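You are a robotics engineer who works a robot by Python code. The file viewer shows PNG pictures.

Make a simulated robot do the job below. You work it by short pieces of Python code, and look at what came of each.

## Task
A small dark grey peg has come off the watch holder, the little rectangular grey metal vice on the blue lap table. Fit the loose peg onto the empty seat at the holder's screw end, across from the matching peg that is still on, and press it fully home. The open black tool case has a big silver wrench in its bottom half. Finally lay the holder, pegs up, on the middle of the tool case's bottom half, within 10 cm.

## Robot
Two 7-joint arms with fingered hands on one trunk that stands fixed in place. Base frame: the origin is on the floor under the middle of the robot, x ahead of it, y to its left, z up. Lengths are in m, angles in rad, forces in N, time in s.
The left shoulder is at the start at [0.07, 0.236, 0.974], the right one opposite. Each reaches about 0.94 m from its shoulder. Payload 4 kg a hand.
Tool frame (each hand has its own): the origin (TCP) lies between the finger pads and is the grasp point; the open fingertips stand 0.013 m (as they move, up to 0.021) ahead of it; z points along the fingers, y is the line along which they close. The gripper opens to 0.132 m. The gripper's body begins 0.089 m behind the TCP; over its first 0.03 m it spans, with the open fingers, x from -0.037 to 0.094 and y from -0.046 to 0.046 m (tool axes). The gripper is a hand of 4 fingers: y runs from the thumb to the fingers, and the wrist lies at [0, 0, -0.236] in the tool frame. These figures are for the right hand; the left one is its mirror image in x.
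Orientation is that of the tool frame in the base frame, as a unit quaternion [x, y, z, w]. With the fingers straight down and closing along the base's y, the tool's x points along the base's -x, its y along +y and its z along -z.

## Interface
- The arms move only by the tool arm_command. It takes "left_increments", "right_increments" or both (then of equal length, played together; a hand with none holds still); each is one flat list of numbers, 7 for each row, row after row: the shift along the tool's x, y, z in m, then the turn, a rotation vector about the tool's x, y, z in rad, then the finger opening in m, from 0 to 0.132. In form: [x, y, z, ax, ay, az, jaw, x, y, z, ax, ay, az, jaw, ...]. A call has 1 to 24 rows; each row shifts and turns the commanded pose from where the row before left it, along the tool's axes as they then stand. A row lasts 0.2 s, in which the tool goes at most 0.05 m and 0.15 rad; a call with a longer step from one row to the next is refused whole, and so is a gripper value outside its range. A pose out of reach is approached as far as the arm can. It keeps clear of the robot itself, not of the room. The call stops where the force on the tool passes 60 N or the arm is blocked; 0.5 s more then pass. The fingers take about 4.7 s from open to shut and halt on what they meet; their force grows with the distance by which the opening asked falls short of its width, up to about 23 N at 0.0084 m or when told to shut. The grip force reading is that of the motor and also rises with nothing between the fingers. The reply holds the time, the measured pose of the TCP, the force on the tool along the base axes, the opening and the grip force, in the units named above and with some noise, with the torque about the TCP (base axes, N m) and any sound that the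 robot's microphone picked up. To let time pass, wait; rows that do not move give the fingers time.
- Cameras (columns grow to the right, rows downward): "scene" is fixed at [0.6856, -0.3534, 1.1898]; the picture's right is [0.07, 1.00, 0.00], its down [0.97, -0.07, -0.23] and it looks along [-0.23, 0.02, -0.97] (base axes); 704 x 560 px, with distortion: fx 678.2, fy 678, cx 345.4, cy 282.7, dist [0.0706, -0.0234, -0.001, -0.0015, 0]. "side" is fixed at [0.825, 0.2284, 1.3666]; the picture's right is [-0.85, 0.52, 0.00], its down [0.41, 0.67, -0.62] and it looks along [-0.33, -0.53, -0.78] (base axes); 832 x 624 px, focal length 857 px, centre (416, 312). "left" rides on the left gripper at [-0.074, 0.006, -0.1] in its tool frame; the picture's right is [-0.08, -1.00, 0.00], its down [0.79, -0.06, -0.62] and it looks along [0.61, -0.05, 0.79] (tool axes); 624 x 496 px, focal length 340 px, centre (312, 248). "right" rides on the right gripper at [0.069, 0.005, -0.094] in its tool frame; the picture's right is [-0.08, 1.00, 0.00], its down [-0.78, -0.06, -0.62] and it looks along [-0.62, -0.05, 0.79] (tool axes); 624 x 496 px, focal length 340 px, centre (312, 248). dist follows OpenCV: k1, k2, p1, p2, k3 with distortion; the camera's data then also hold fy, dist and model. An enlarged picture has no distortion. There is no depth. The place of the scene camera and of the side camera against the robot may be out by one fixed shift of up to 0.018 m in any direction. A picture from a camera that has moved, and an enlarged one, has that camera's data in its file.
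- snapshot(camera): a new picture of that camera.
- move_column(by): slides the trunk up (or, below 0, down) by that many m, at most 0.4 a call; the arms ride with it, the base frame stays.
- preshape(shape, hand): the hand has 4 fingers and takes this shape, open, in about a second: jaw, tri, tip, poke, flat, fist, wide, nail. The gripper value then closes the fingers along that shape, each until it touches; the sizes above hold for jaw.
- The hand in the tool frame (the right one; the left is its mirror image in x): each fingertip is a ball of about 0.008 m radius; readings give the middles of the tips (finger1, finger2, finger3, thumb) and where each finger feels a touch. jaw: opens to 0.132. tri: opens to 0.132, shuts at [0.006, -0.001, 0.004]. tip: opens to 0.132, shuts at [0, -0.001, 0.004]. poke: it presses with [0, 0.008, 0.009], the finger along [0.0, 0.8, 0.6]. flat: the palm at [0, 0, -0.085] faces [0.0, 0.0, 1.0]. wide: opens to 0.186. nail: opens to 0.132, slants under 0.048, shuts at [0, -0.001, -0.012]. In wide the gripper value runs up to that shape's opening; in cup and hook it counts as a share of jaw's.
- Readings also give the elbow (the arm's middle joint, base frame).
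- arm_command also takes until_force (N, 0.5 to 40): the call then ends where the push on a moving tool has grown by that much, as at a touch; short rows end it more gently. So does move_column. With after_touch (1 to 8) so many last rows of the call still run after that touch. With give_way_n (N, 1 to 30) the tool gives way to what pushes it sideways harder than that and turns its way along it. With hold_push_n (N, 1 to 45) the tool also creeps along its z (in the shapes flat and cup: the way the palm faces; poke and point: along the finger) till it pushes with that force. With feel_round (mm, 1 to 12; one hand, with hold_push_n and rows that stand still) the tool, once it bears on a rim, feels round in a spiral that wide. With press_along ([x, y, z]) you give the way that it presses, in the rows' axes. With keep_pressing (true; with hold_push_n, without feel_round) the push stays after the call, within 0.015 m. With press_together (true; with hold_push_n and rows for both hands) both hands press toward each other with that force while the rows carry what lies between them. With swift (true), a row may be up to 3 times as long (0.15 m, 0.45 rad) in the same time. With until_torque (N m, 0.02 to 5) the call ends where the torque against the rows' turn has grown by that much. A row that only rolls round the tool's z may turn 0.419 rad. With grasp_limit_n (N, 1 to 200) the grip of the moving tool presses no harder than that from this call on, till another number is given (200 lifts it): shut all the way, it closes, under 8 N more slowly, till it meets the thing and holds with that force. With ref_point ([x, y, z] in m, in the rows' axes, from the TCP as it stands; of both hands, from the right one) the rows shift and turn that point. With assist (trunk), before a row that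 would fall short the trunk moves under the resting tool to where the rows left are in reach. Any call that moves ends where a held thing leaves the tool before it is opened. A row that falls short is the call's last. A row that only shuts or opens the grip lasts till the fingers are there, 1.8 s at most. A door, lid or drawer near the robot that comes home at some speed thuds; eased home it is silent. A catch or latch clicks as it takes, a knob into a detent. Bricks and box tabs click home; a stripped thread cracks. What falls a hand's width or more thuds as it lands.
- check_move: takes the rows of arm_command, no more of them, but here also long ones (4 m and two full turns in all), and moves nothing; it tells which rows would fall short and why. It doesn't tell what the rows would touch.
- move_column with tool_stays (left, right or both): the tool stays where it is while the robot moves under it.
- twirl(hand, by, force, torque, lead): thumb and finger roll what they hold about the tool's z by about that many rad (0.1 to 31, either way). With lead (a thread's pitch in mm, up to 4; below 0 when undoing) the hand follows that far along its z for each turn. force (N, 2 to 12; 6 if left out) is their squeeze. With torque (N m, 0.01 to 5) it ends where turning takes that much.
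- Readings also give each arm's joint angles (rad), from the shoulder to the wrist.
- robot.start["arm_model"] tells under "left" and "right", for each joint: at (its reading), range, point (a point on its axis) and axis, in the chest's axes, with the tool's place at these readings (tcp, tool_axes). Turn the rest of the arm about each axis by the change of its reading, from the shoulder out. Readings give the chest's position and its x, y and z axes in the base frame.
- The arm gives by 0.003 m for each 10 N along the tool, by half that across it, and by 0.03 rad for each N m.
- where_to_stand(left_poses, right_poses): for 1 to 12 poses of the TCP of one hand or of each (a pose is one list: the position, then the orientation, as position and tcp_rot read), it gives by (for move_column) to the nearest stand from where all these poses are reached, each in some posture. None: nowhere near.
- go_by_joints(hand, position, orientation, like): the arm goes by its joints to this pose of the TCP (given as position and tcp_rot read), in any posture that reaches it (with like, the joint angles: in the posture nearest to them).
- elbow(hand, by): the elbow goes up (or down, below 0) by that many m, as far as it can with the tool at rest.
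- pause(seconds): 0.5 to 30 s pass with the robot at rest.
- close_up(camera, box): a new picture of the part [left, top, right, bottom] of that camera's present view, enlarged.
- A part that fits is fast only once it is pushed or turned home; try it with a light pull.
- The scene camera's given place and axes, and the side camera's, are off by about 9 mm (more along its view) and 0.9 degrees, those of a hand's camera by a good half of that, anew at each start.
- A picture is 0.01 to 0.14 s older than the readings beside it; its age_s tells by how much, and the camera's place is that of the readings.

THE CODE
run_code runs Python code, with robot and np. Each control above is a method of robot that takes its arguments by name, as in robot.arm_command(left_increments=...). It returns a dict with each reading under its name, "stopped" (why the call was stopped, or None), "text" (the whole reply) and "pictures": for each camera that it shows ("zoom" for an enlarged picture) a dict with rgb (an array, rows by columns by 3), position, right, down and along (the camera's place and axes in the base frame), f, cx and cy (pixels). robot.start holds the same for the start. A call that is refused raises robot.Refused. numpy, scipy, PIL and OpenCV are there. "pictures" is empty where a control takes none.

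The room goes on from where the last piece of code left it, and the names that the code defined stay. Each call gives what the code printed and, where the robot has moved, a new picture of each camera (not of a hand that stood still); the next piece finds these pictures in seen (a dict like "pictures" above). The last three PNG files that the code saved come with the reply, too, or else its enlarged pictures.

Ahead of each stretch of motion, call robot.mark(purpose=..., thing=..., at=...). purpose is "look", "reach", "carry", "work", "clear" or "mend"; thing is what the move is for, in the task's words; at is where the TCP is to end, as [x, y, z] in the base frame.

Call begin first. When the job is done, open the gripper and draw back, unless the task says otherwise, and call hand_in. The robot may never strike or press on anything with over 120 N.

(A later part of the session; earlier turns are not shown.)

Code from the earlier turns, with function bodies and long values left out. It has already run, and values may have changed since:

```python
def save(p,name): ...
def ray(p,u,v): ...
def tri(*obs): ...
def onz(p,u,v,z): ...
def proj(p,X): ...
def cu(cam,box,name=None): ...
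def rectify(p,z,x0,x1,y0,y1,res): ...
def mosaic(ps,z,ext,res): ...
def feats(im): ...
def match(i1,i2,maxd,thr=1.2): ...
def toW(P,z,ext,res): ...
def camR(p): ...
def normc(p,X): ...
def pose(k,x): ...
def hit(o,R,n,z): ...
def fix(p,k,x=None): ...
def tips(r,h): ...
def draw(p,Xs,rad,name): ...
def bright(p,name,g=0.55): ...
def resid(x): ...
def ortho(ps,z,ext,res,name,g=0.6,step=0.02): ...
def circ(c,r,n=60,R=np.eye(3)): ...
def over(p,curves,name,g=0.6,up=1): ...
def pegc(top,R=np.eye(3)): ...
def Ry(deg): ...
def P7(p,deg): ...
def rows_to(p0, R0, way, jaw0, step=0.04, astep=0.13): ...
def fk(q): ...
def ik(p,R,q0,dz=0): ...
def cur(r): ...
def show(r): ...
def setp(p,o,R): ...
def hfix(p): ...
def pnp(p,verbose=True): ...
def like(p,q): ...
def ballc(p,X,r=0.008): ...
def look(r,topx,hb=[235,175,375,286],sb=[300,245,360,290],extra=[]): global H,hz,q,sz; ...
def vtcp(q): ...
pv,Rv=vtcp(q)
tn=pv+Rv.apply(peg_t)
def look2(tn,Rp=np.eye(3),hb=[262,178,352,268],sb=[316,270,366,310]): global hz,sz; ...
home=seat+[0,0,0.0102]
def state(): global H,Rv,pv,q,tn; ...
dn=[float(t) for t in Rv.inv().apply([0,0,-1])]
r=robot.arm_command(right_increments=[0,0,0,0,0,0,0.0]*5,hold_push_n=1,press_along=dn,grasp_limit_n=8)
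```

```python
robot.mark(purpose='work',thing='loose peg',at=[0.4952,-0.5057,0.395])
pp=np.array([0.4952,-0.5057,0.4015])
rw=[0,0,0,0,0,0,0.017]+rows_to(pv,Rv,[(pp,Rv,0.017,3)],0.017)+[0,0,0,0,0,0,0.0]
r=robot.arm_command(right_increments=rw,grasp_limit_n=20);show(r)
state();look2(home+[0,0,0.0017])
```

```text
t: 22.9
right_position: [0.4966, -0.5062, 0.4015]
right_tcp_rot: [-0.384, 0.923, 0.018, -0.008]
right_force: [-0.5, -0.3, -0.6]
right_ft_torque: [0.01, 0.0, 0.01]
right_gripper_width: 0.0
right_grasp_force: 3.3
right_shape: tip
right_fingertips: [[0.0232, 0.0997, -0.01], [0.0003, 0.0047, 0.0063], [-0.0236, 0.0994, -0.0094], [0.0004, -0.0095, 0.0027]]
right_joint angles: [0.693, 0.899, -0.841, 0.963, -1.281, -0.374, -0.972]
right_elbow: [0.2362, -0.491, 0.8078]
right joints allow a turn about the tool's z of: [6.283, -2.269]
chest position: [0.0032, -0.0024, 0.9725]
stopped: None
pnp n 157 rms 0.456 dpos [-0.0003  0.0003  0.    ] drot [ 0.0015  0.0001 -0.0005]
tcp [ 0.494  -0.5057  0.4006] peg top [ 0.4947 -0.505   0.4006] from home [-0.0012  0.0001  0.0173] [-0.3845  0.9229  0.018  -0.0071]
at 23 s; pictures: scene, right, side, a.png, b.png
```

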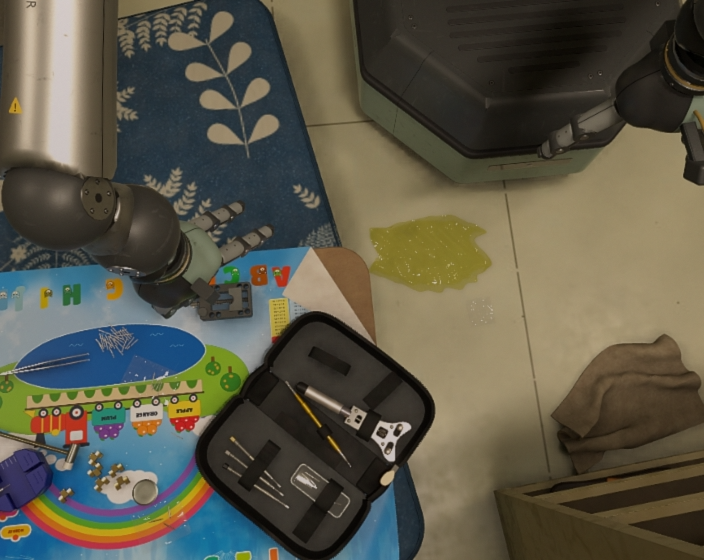

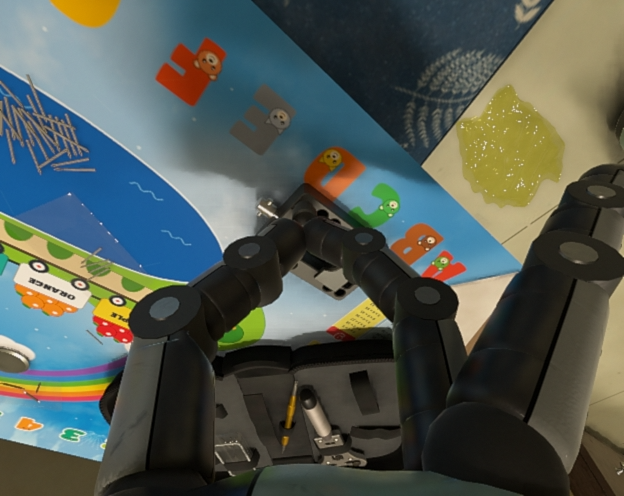

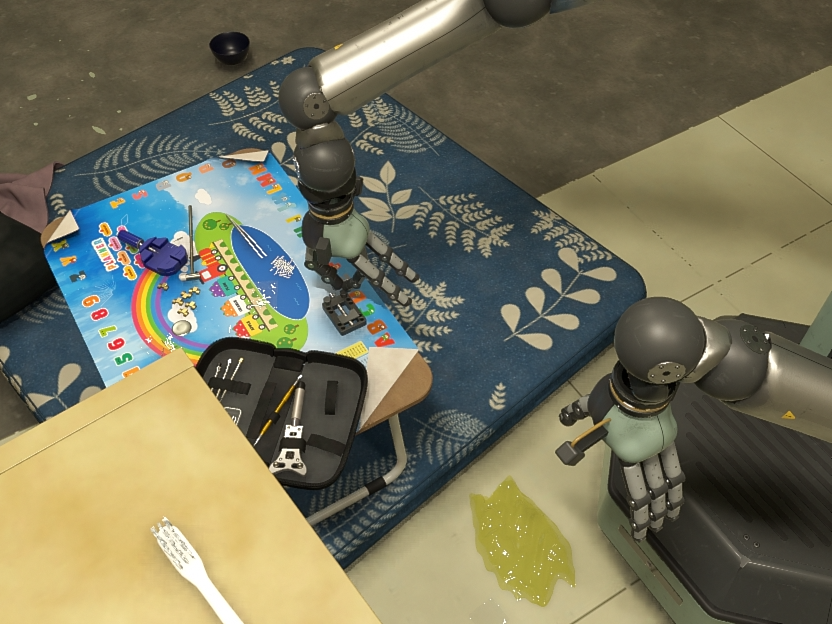

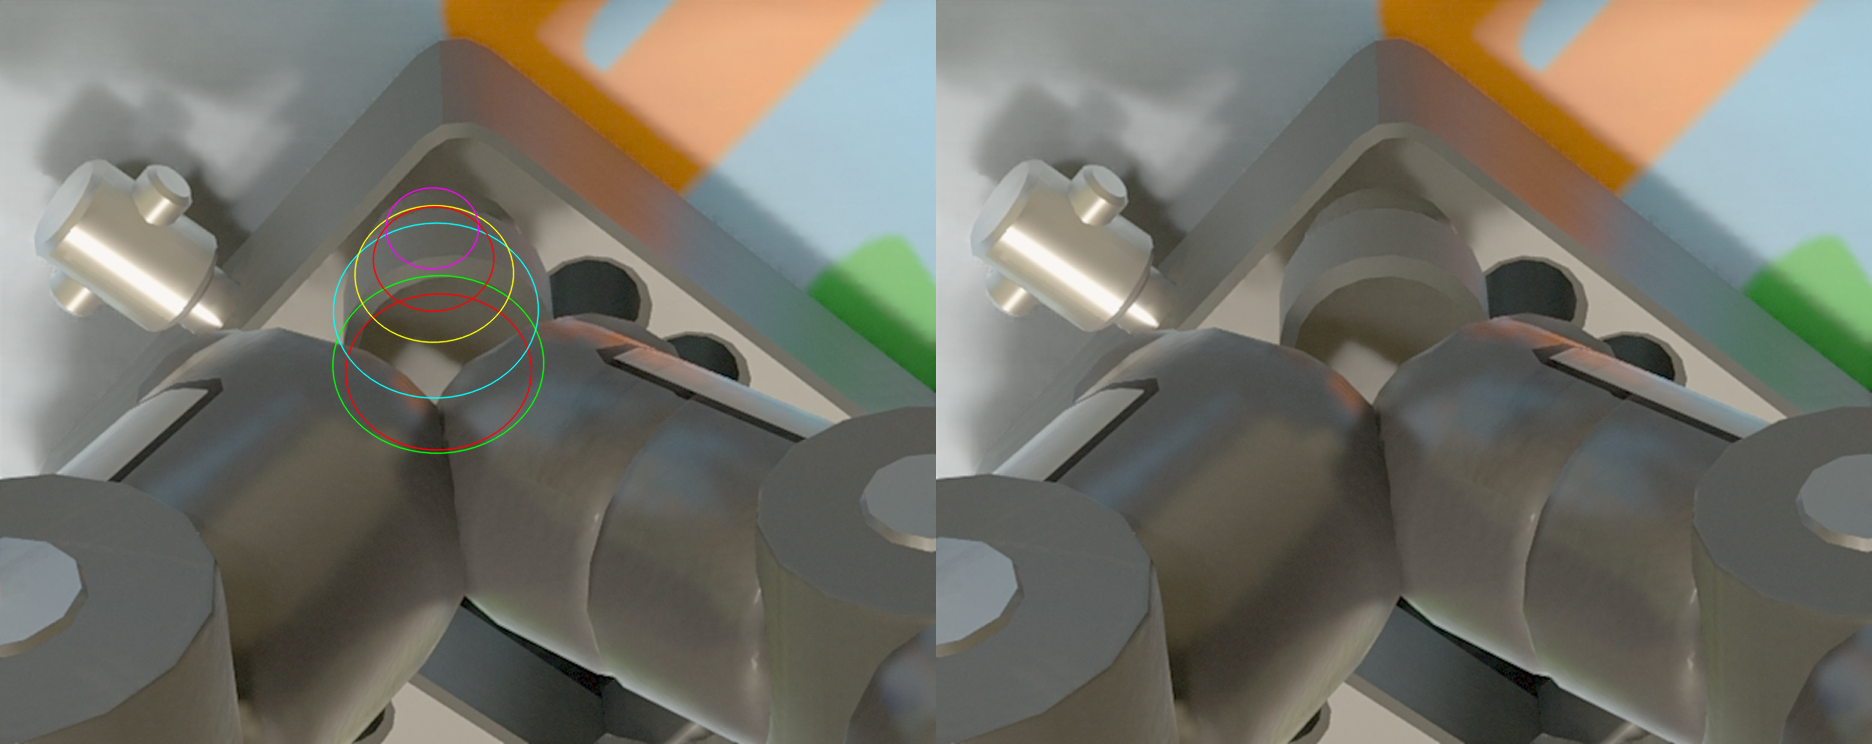

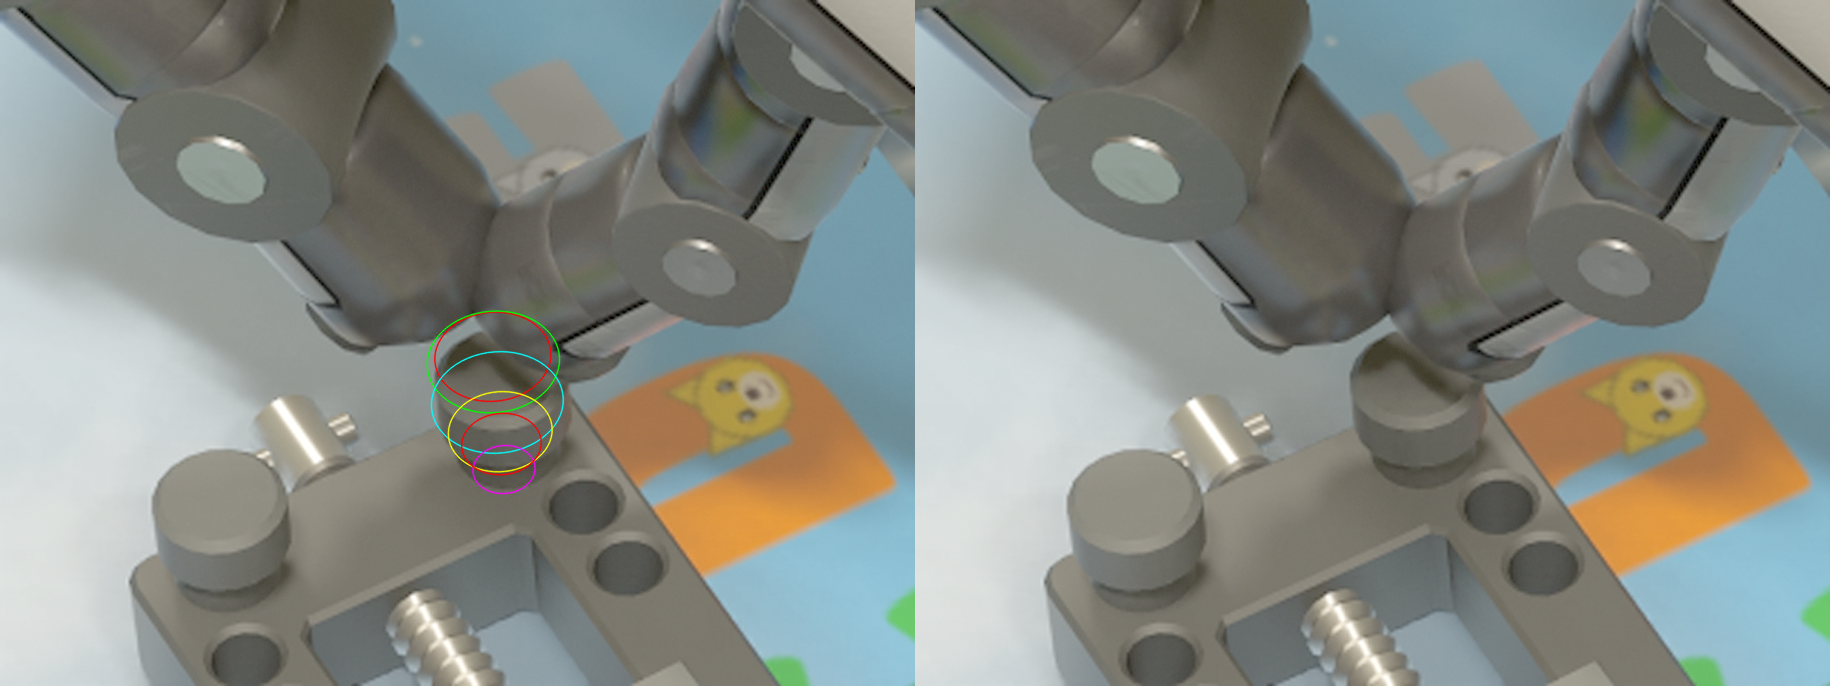

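```python
pegnow=np.array([0.4958,-0.5050,0.3833])
pp=pegnow-Rv.apply([-0.0012,0.0060,0.014]);print(pp)
robot.mark(purpose='work',thing='loose peg',at=[float(t) for t in pp])
rw=rows_to(pv,Rv,[([pp[0],pp[1],0.3995],Rv,0,2),(pp-[0,0,0.004],Rv,0,5)],0)
r=robot.arm_command(right_increments=rw,until_force=3);show(r)
state();look2(pegnow)
```

```text
[ 0.4996 -0.5105  0.3971]
t: 24.9
right_position: [0.4999, -0.5094, 0.3956]
right_tcp_rot: [-0.384, 0.923, 0.018, -0.008]
right_force: [-0.7, 0.7, 1.7]
right_ft_torque: [-0.01, -0.01, -0.01]
right_gripper_width: 0.0
right_grasp_force: 3.0
right_shape: tip
right_fingertips: [[0.0227, 0.0915, -0.0031], [0.0005, 0.0042, 0.0048], [-0.0224, 0.0909, -0.0028], [0.0, -0.01, 0.0031]]
right_joint angles: [0.716, 0.874, -0.855, 0.895, -1.267, -0.368, -1.014]
right_elbow: [0.2437, -0.4869, 0.8041]
right joints allow a turn about the tool's z of: [6.283, -2.269]
chest position: [0.0031, -0.0023, 0.9724]
heard: snap
stopped in row 7 (right hand): the force on the tool changed by as much as was asked; the commanded pose now lies on the row's line, as far along as the tool got
stopped: stopped in row 7 (right hand): the force on the tool changed by as much as was asked; the commanded pose now lies on the row's line, as far along as the tool got
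pnp n 168 rms 0.396 dpos [-0.0006  0.0004 -0.0005] drot [-0.0004  0.0002 -0.0015]
tcp [ 0.4997 -0.5098  0.3954] peg top [ 0.5004 -0.5091  0.3954] from home [ 0.0045 -0.004   0.0121] [-0.3847  0.9229  0.0175 -0.0074]
at 25 s; pictures: scene, right, side, a.png, b.png
```

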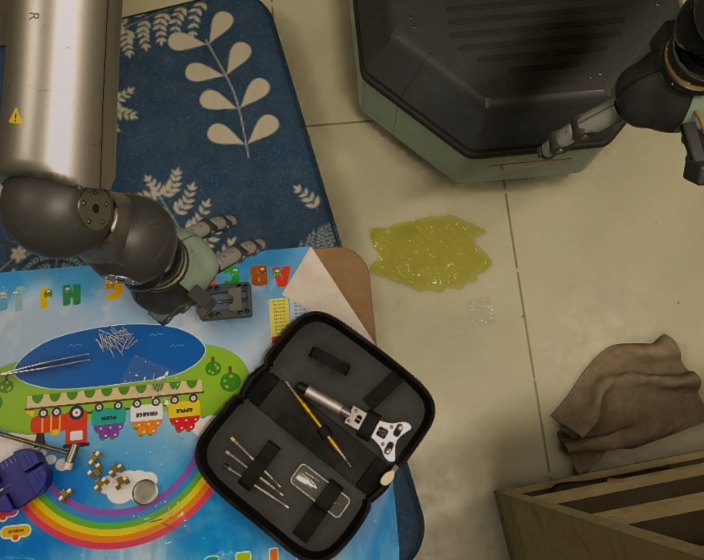

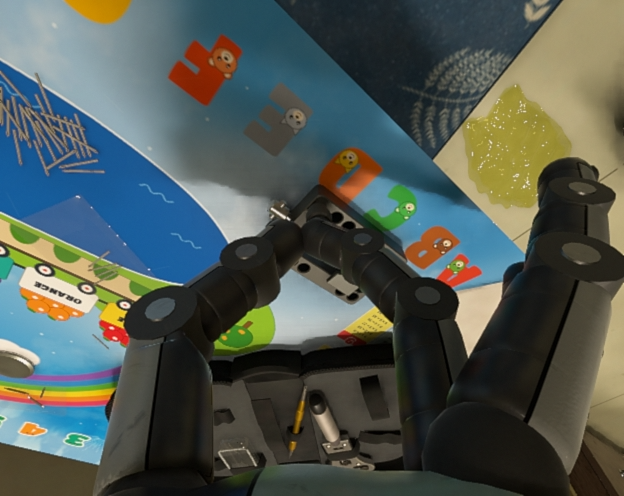

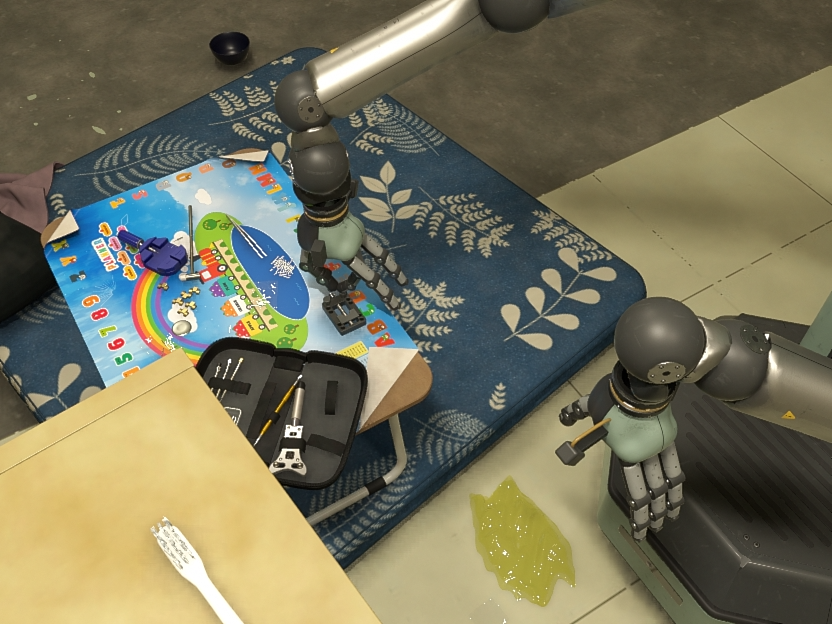

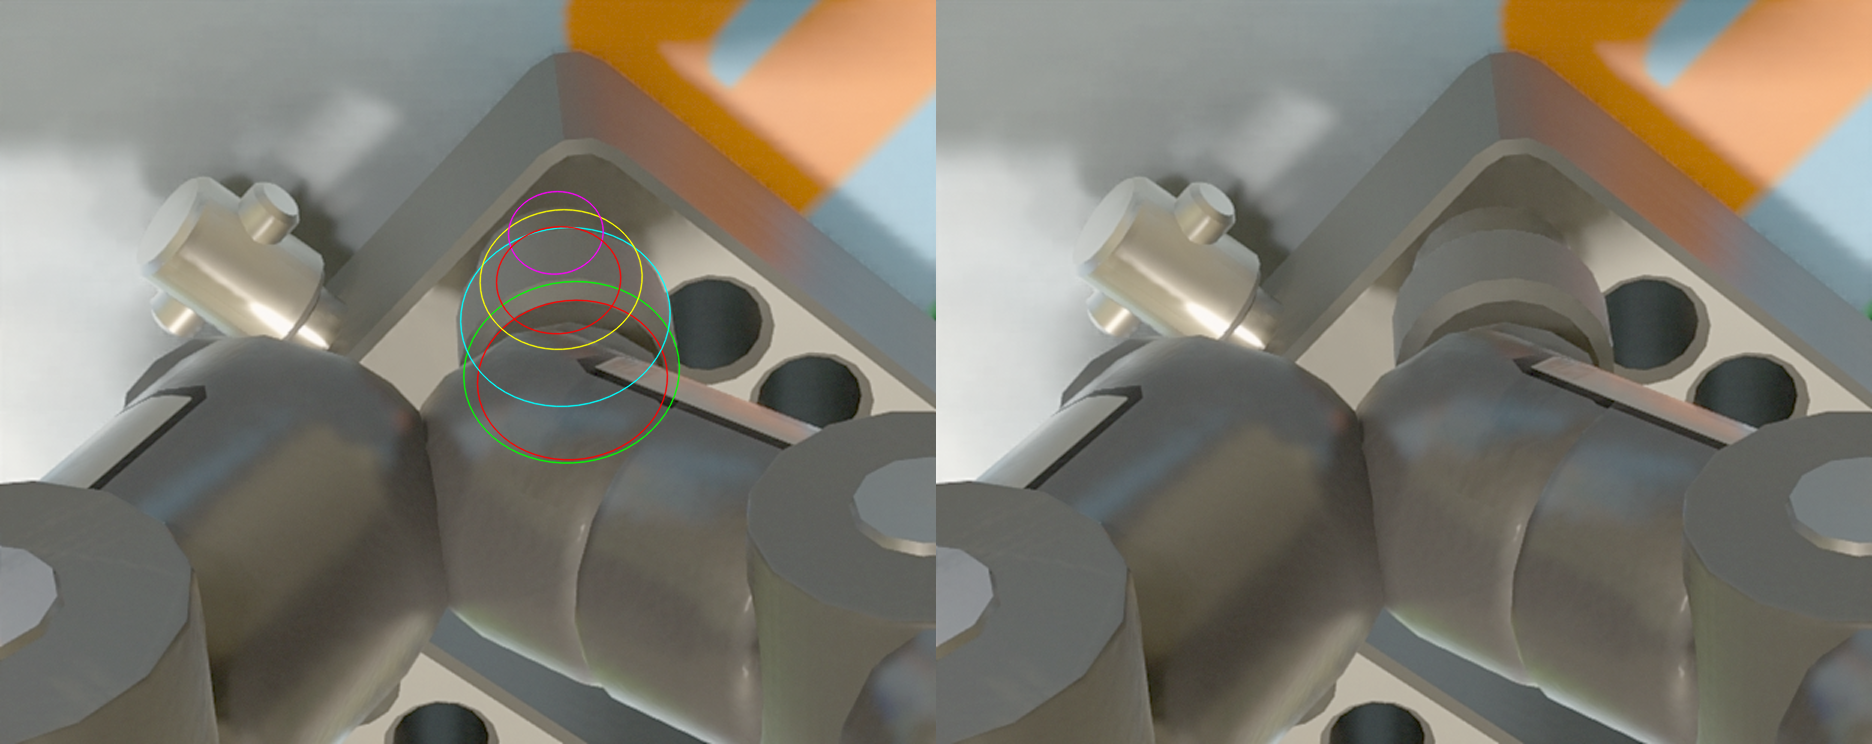

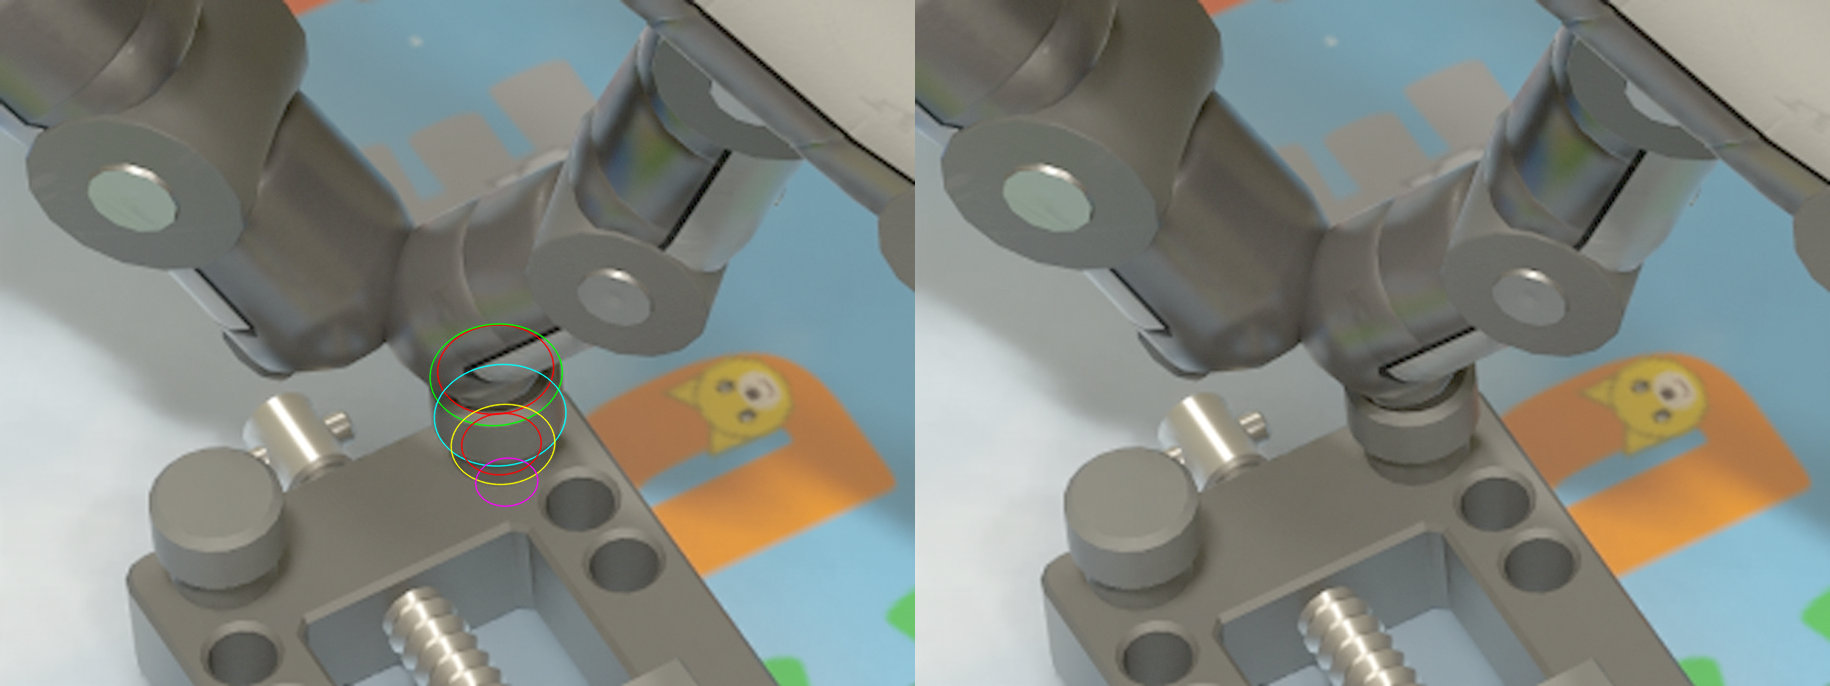

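```python
r=robot.arm_command(right_increments=[0,0,0,0,0,0,0.0]*5,hold_push_n=12,press_along=dn);show(r)
state();look2(pegnow)
```

```text
t: 26.2
right_position: [0.5009, -0.5087, 0.3942]
right_tcp_rot: [-0.385, 0.923, 0.019, -0.008]
right_force: [-2.4, 2.4, 11.3]
right_mean force: [-1.99, 1.35, 9.17]
right_ft_torque: [0.01, 0.03, 0.01]
right_gripper_width: 0.0036
right_grasp_force: 3.0
right_shape: tip
right_fingertips: [[0.0227, 0.0915, -0.0031], [0.0, 0.0032, 0.003], [-0.0224, 0.0909, -0.0028], [0.0, -0.0103, 0.0016]]
right_touch: [-, [-0.0006, 0.0013, 0.0115], -, -]
right_joint angles: [0.719, 0.866, -0.859, 0.874, -1.26, -0.363, -1.028]
right_elbow: [0.2483, -0.4869, 0.8036]
right joints allow a turn about the tool's z of: [6.283, -2.269]
chest position: [0.0011, -0.0008, 0.9737]
stopped: None
pnp n 153 rms 0.252 dpos [0.0003 0.0004 0.0009] drot [-0.0008  0.0001  0.0008]
tcp [ 0.4996 -0.5097  0.3935] peg top [ 0.5003 -0.509   0.3934] from home [ 0.0044 -0.0039  0.0101] [-0.3849  0.9228  0.0182 -0.0079]
at 26 s; pictures: scene, right, side, a.png, b.png
```

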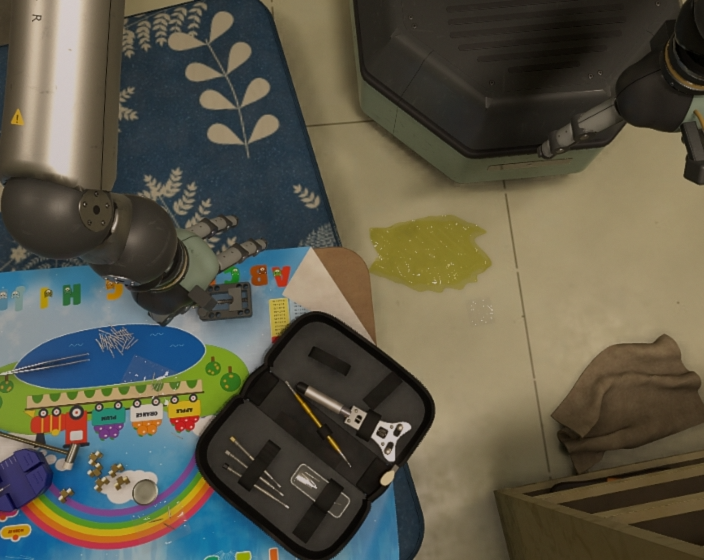

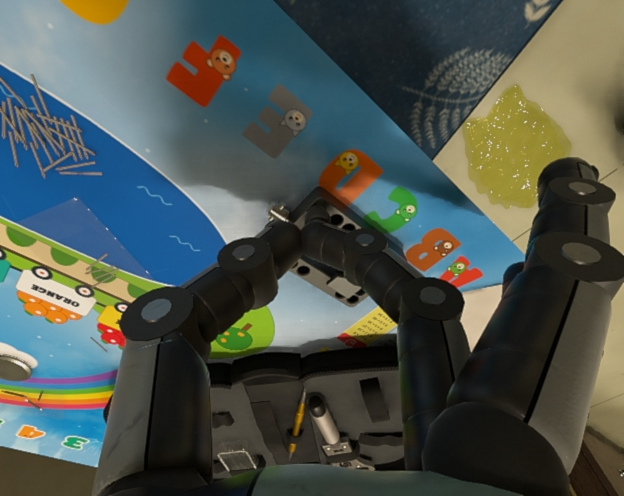

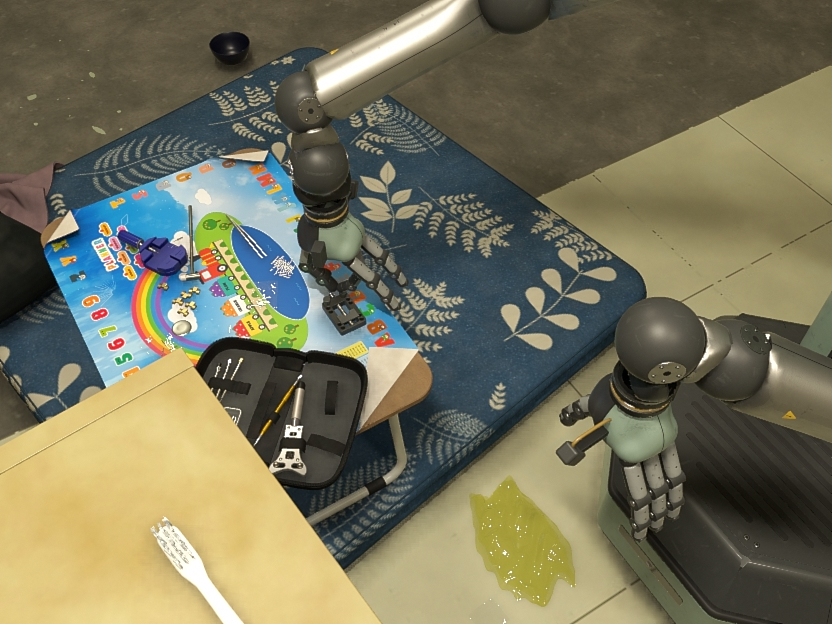

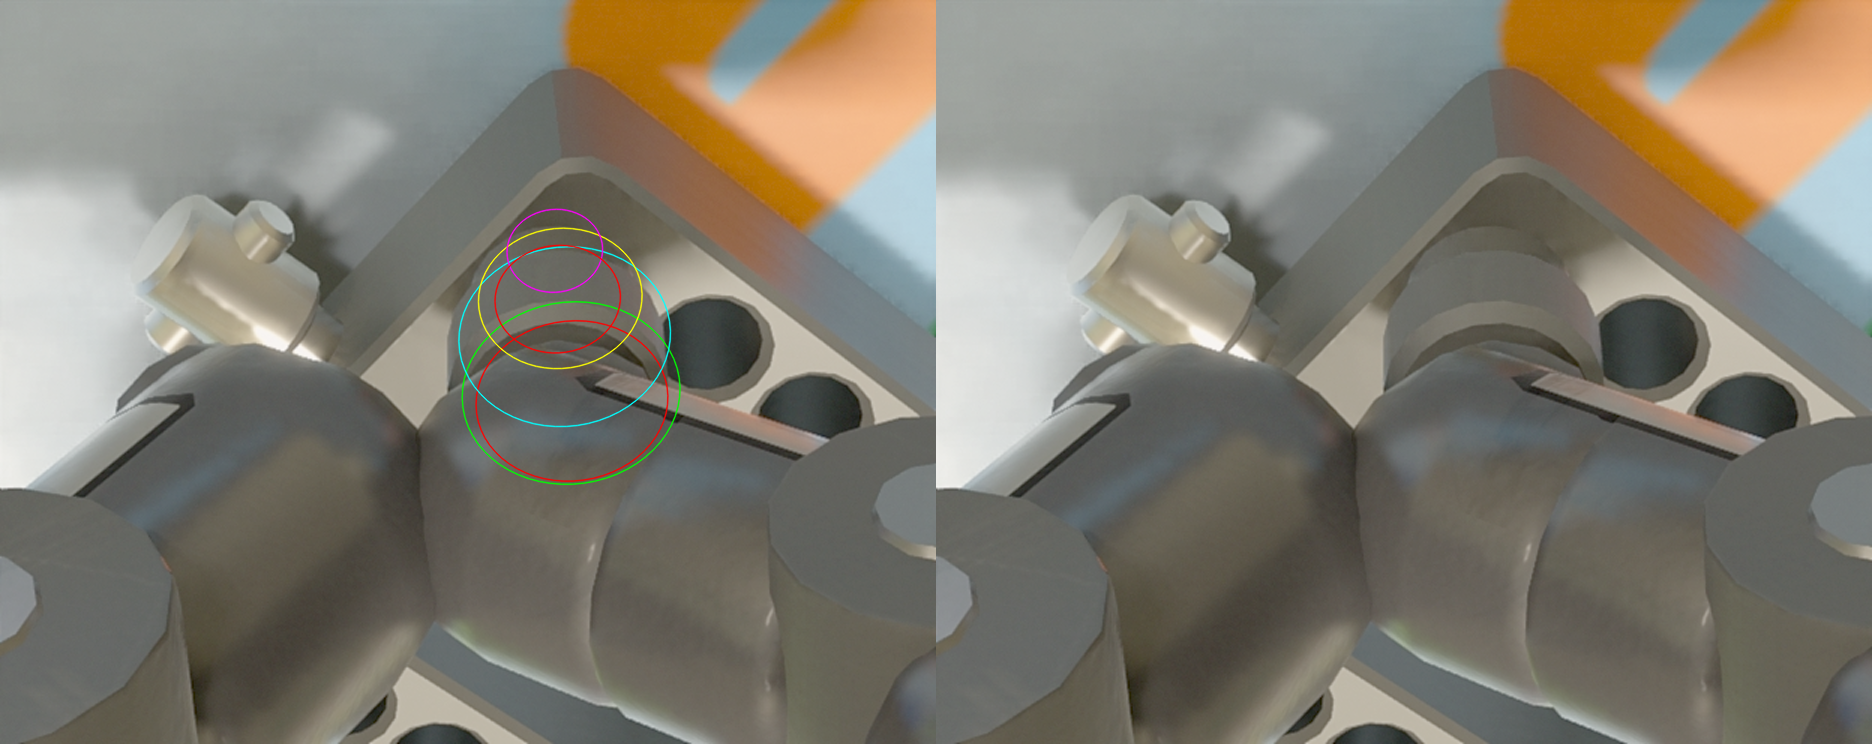

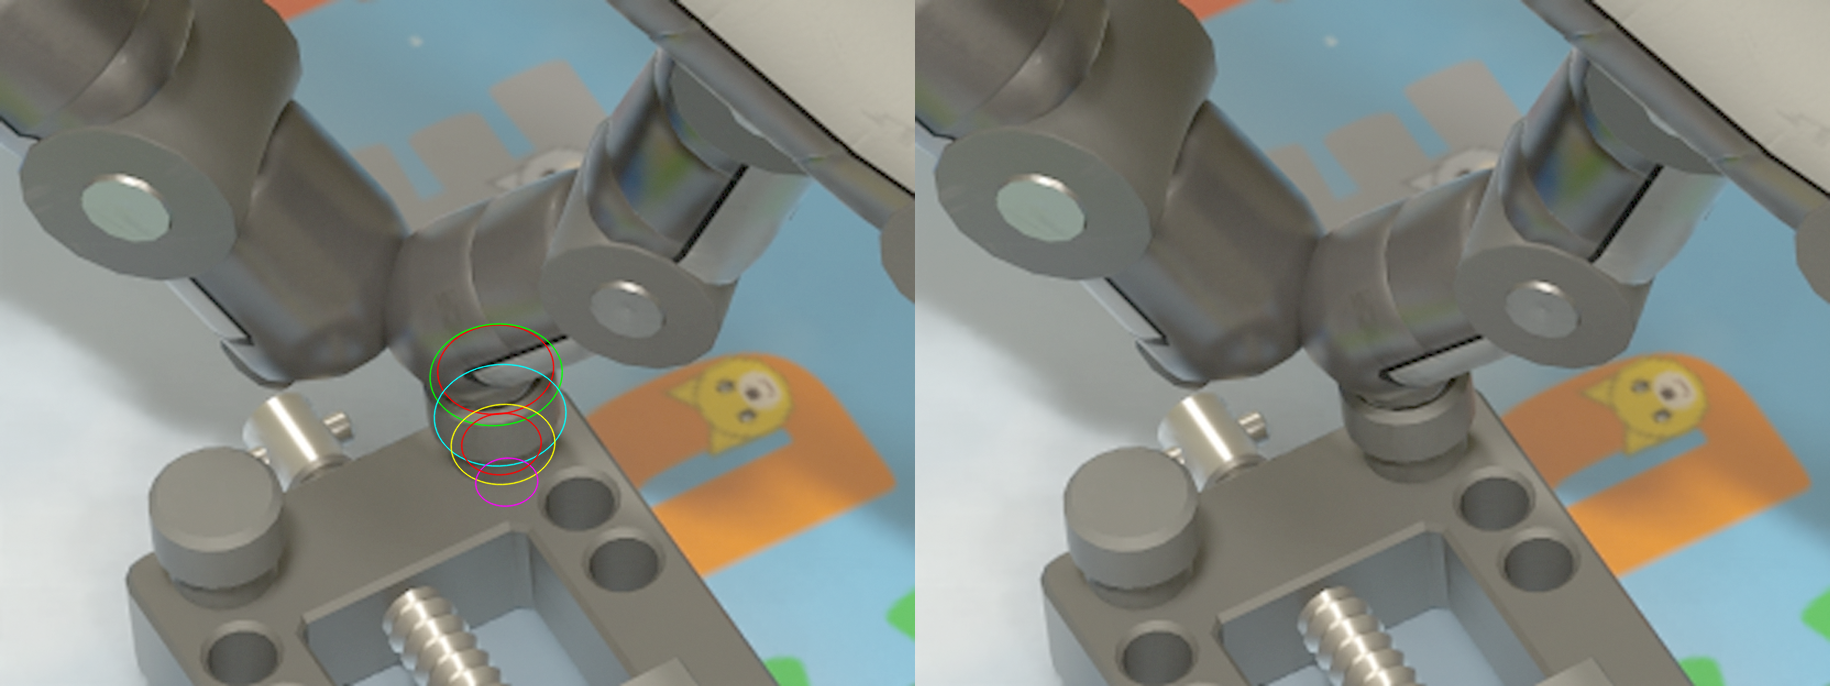

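```python
pegnow=np.array([0.4961,-0.5053,0.3833])
pg2=pegnow-Rv.apply([-0.0012,-0.0002,0.0040]);print(pg2)
robot.mark(purpose='work',thing='peg',at=[float(t) for t in pg2])
pc0=pv-[0,0,0.003]   # commanded pose lies under the measured one while pressing
rw=rows_to(pc0,Rv,[([pv[0],pv[1],0.3990],Rv,0.0,2),([pg2[0],pg2[1],0.400],Rv,0.019,4),([pg2[0],pg2[1],0.393],Rv,0.019,2)],0)
r=robot.arm_command(right_increments=rw);show(r)
state();look2(pegnow)
```

```text
[ 0.4952 -0.5061  0.3873]
t: 28.2
right_position: [0.4964, -0.5075, 0.3916]
right_tcp_rot: [-0.384, 0.923, 0.018, -0.008]
right_force: [-0.5, -0.1, 0.0]
right_ft_torque: [0.03, 0.02, 0.01]
right_gripper_width: 0.0198
right_grasp_force: 0.0
right_shape: tip
right_fingertips: [[0.023, 0.1021, -0.0119], [-0.0001, 0.0173, 0.0044], [-0.0229, 0.1034, -0.0118], [-0.0002, -0.0202, 0.0031]]
right_joint angles: [0.698, 0.88, -0.853, 0.916, -1.258, -0.367, -1.002]
right_elbow: [0.2394, -0.4879, 0.8048]
right joints allow a turn about the tool's z of: [6.283, -2.269]
chest position: [0.0025, -0.0018, 0.9726]
stopped: None
pnp n 165 rms 0.394 dpos [-0.0007 -0.     -0.0006] drot [-0.0001  0.0007 -0.0006]
tcp [ 0.4954 -0.507   0.3914] peg top [ 0.4961 -0.5063  0.3914] from home [ 0.0002 -0.0012  0.0081] [-0.3844  0.923   0.0174 -0.0084]
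at 28 s; pictures: scene, right, side, a.png, b.png
```

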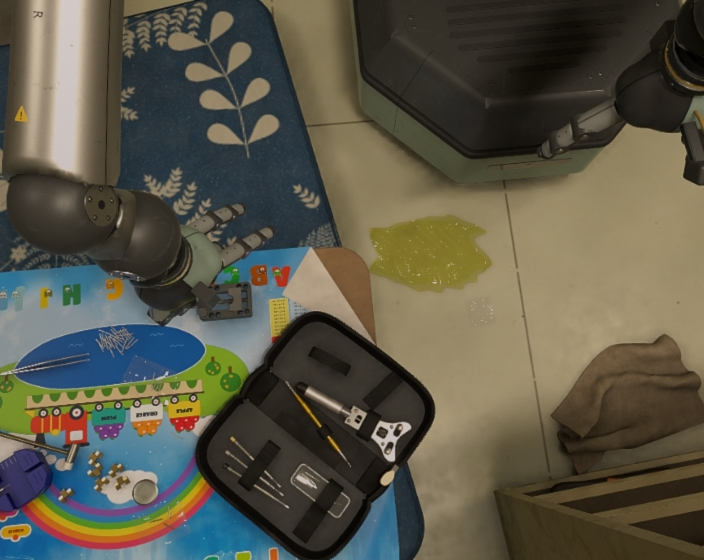

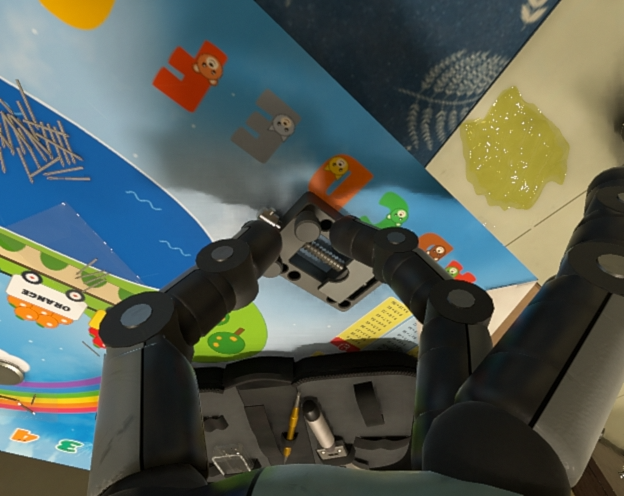

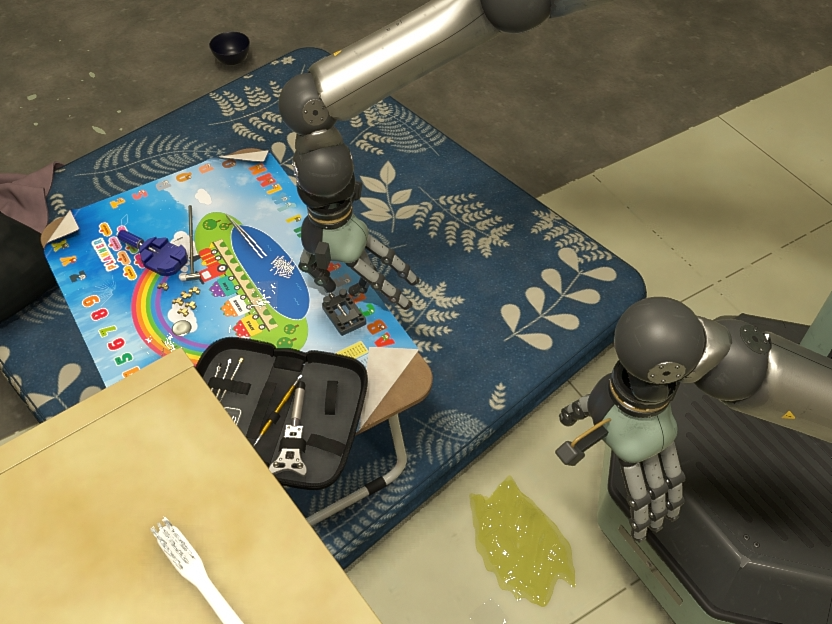

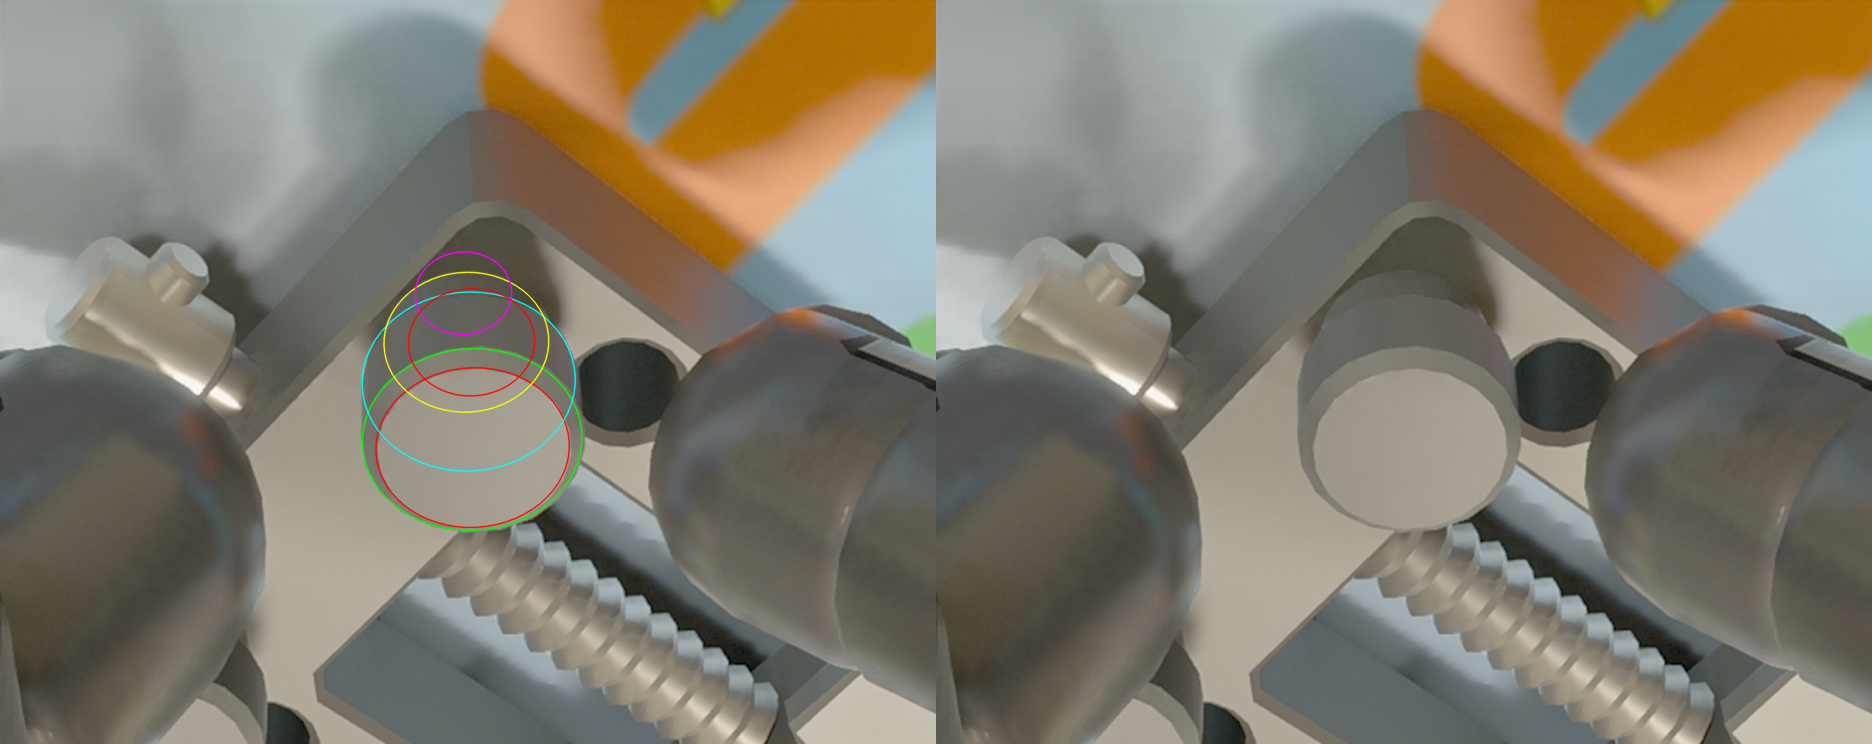

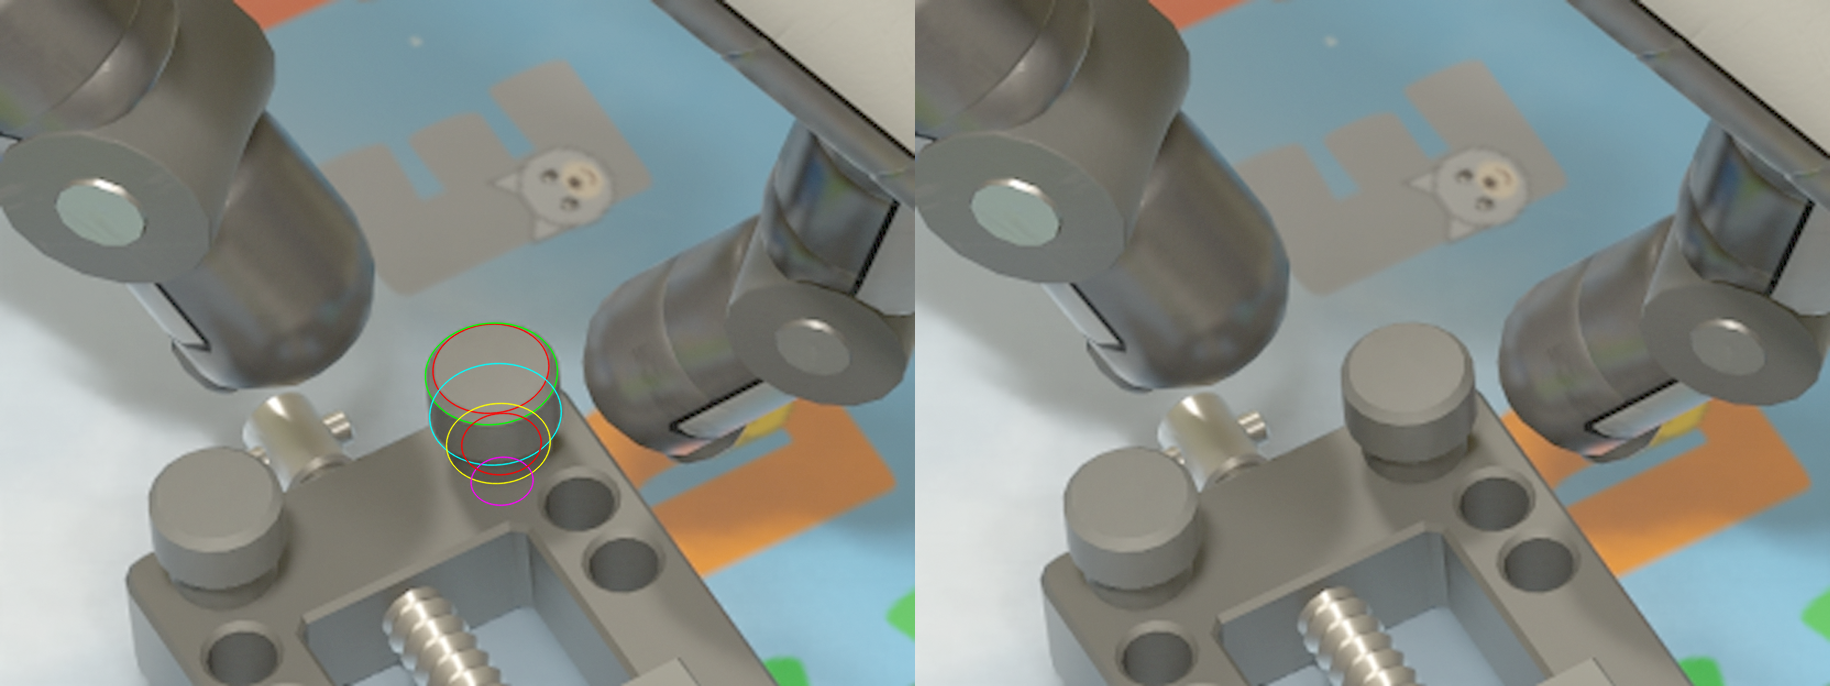

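```python
sz0=sz
pg2[2]=0.3868
rw=rows_to(pv,Rv,[(pg2,Rv,0.015,3)],0.019)+[0,0,0,0,0,0,0.0]*2+rows_to(pg2,Rv,[(pg2+[0,0,0.003],Rv,0,3)],0)
r=robot.arm_command(right_increments=rw,grasp_limit_n=5);show(r)
state();look2(pegnow)
```

```text
t: 31.0
right_position: [0.4965, -0.5055, 0.3899]
right_tcp_rot: [-0.384, 0.923, 0.018, -0.008]
right_force: [-0.4, 0.8, -0.7]
right_ft_torque: [0.0, 0.02, 0.01]
right_gripper_width: 0.0072
right_grasp_force: 4.6
right_shape: tip
right_fingertips: [[0.0228, 0.0908, -0.0025], [0.0001, 0.0096, 0.0055], [-0.023, 0.0917, -0.0031], [-0.0003, -0.0138, 0.0028]]
right_touch: [-, [0.0002, 0.0052, 0.0053], -, [0.0, -0.0057, 0.0054]]
right_joint angles: [0.696, 0.876, -0.855, 0.916, -1.253, -0.368, -1.002]
right_elbow: [0.2393, -0.4875, 0.7989]
right joints allow a turn about the tool's z of: [6.283, -2.269]
chest position: [0.0026, -0.0018, 0.9726]
stopped: None
pnp n 150 rms 0.625 dpos [-0.     -0.0015  0.0003] drot [ 0.001  -0.0006 -0.0007]
tcp [ 0.4956 -0.5056  0.3893] peg top [ 0.4963 -0.5049  0.3892] from home [0.0004 0.0002 0.0059] [-0.3843  0.923   0.0179 -0.0075]
at 31 s; pictures: scene, right, side, a.png, b.png
```

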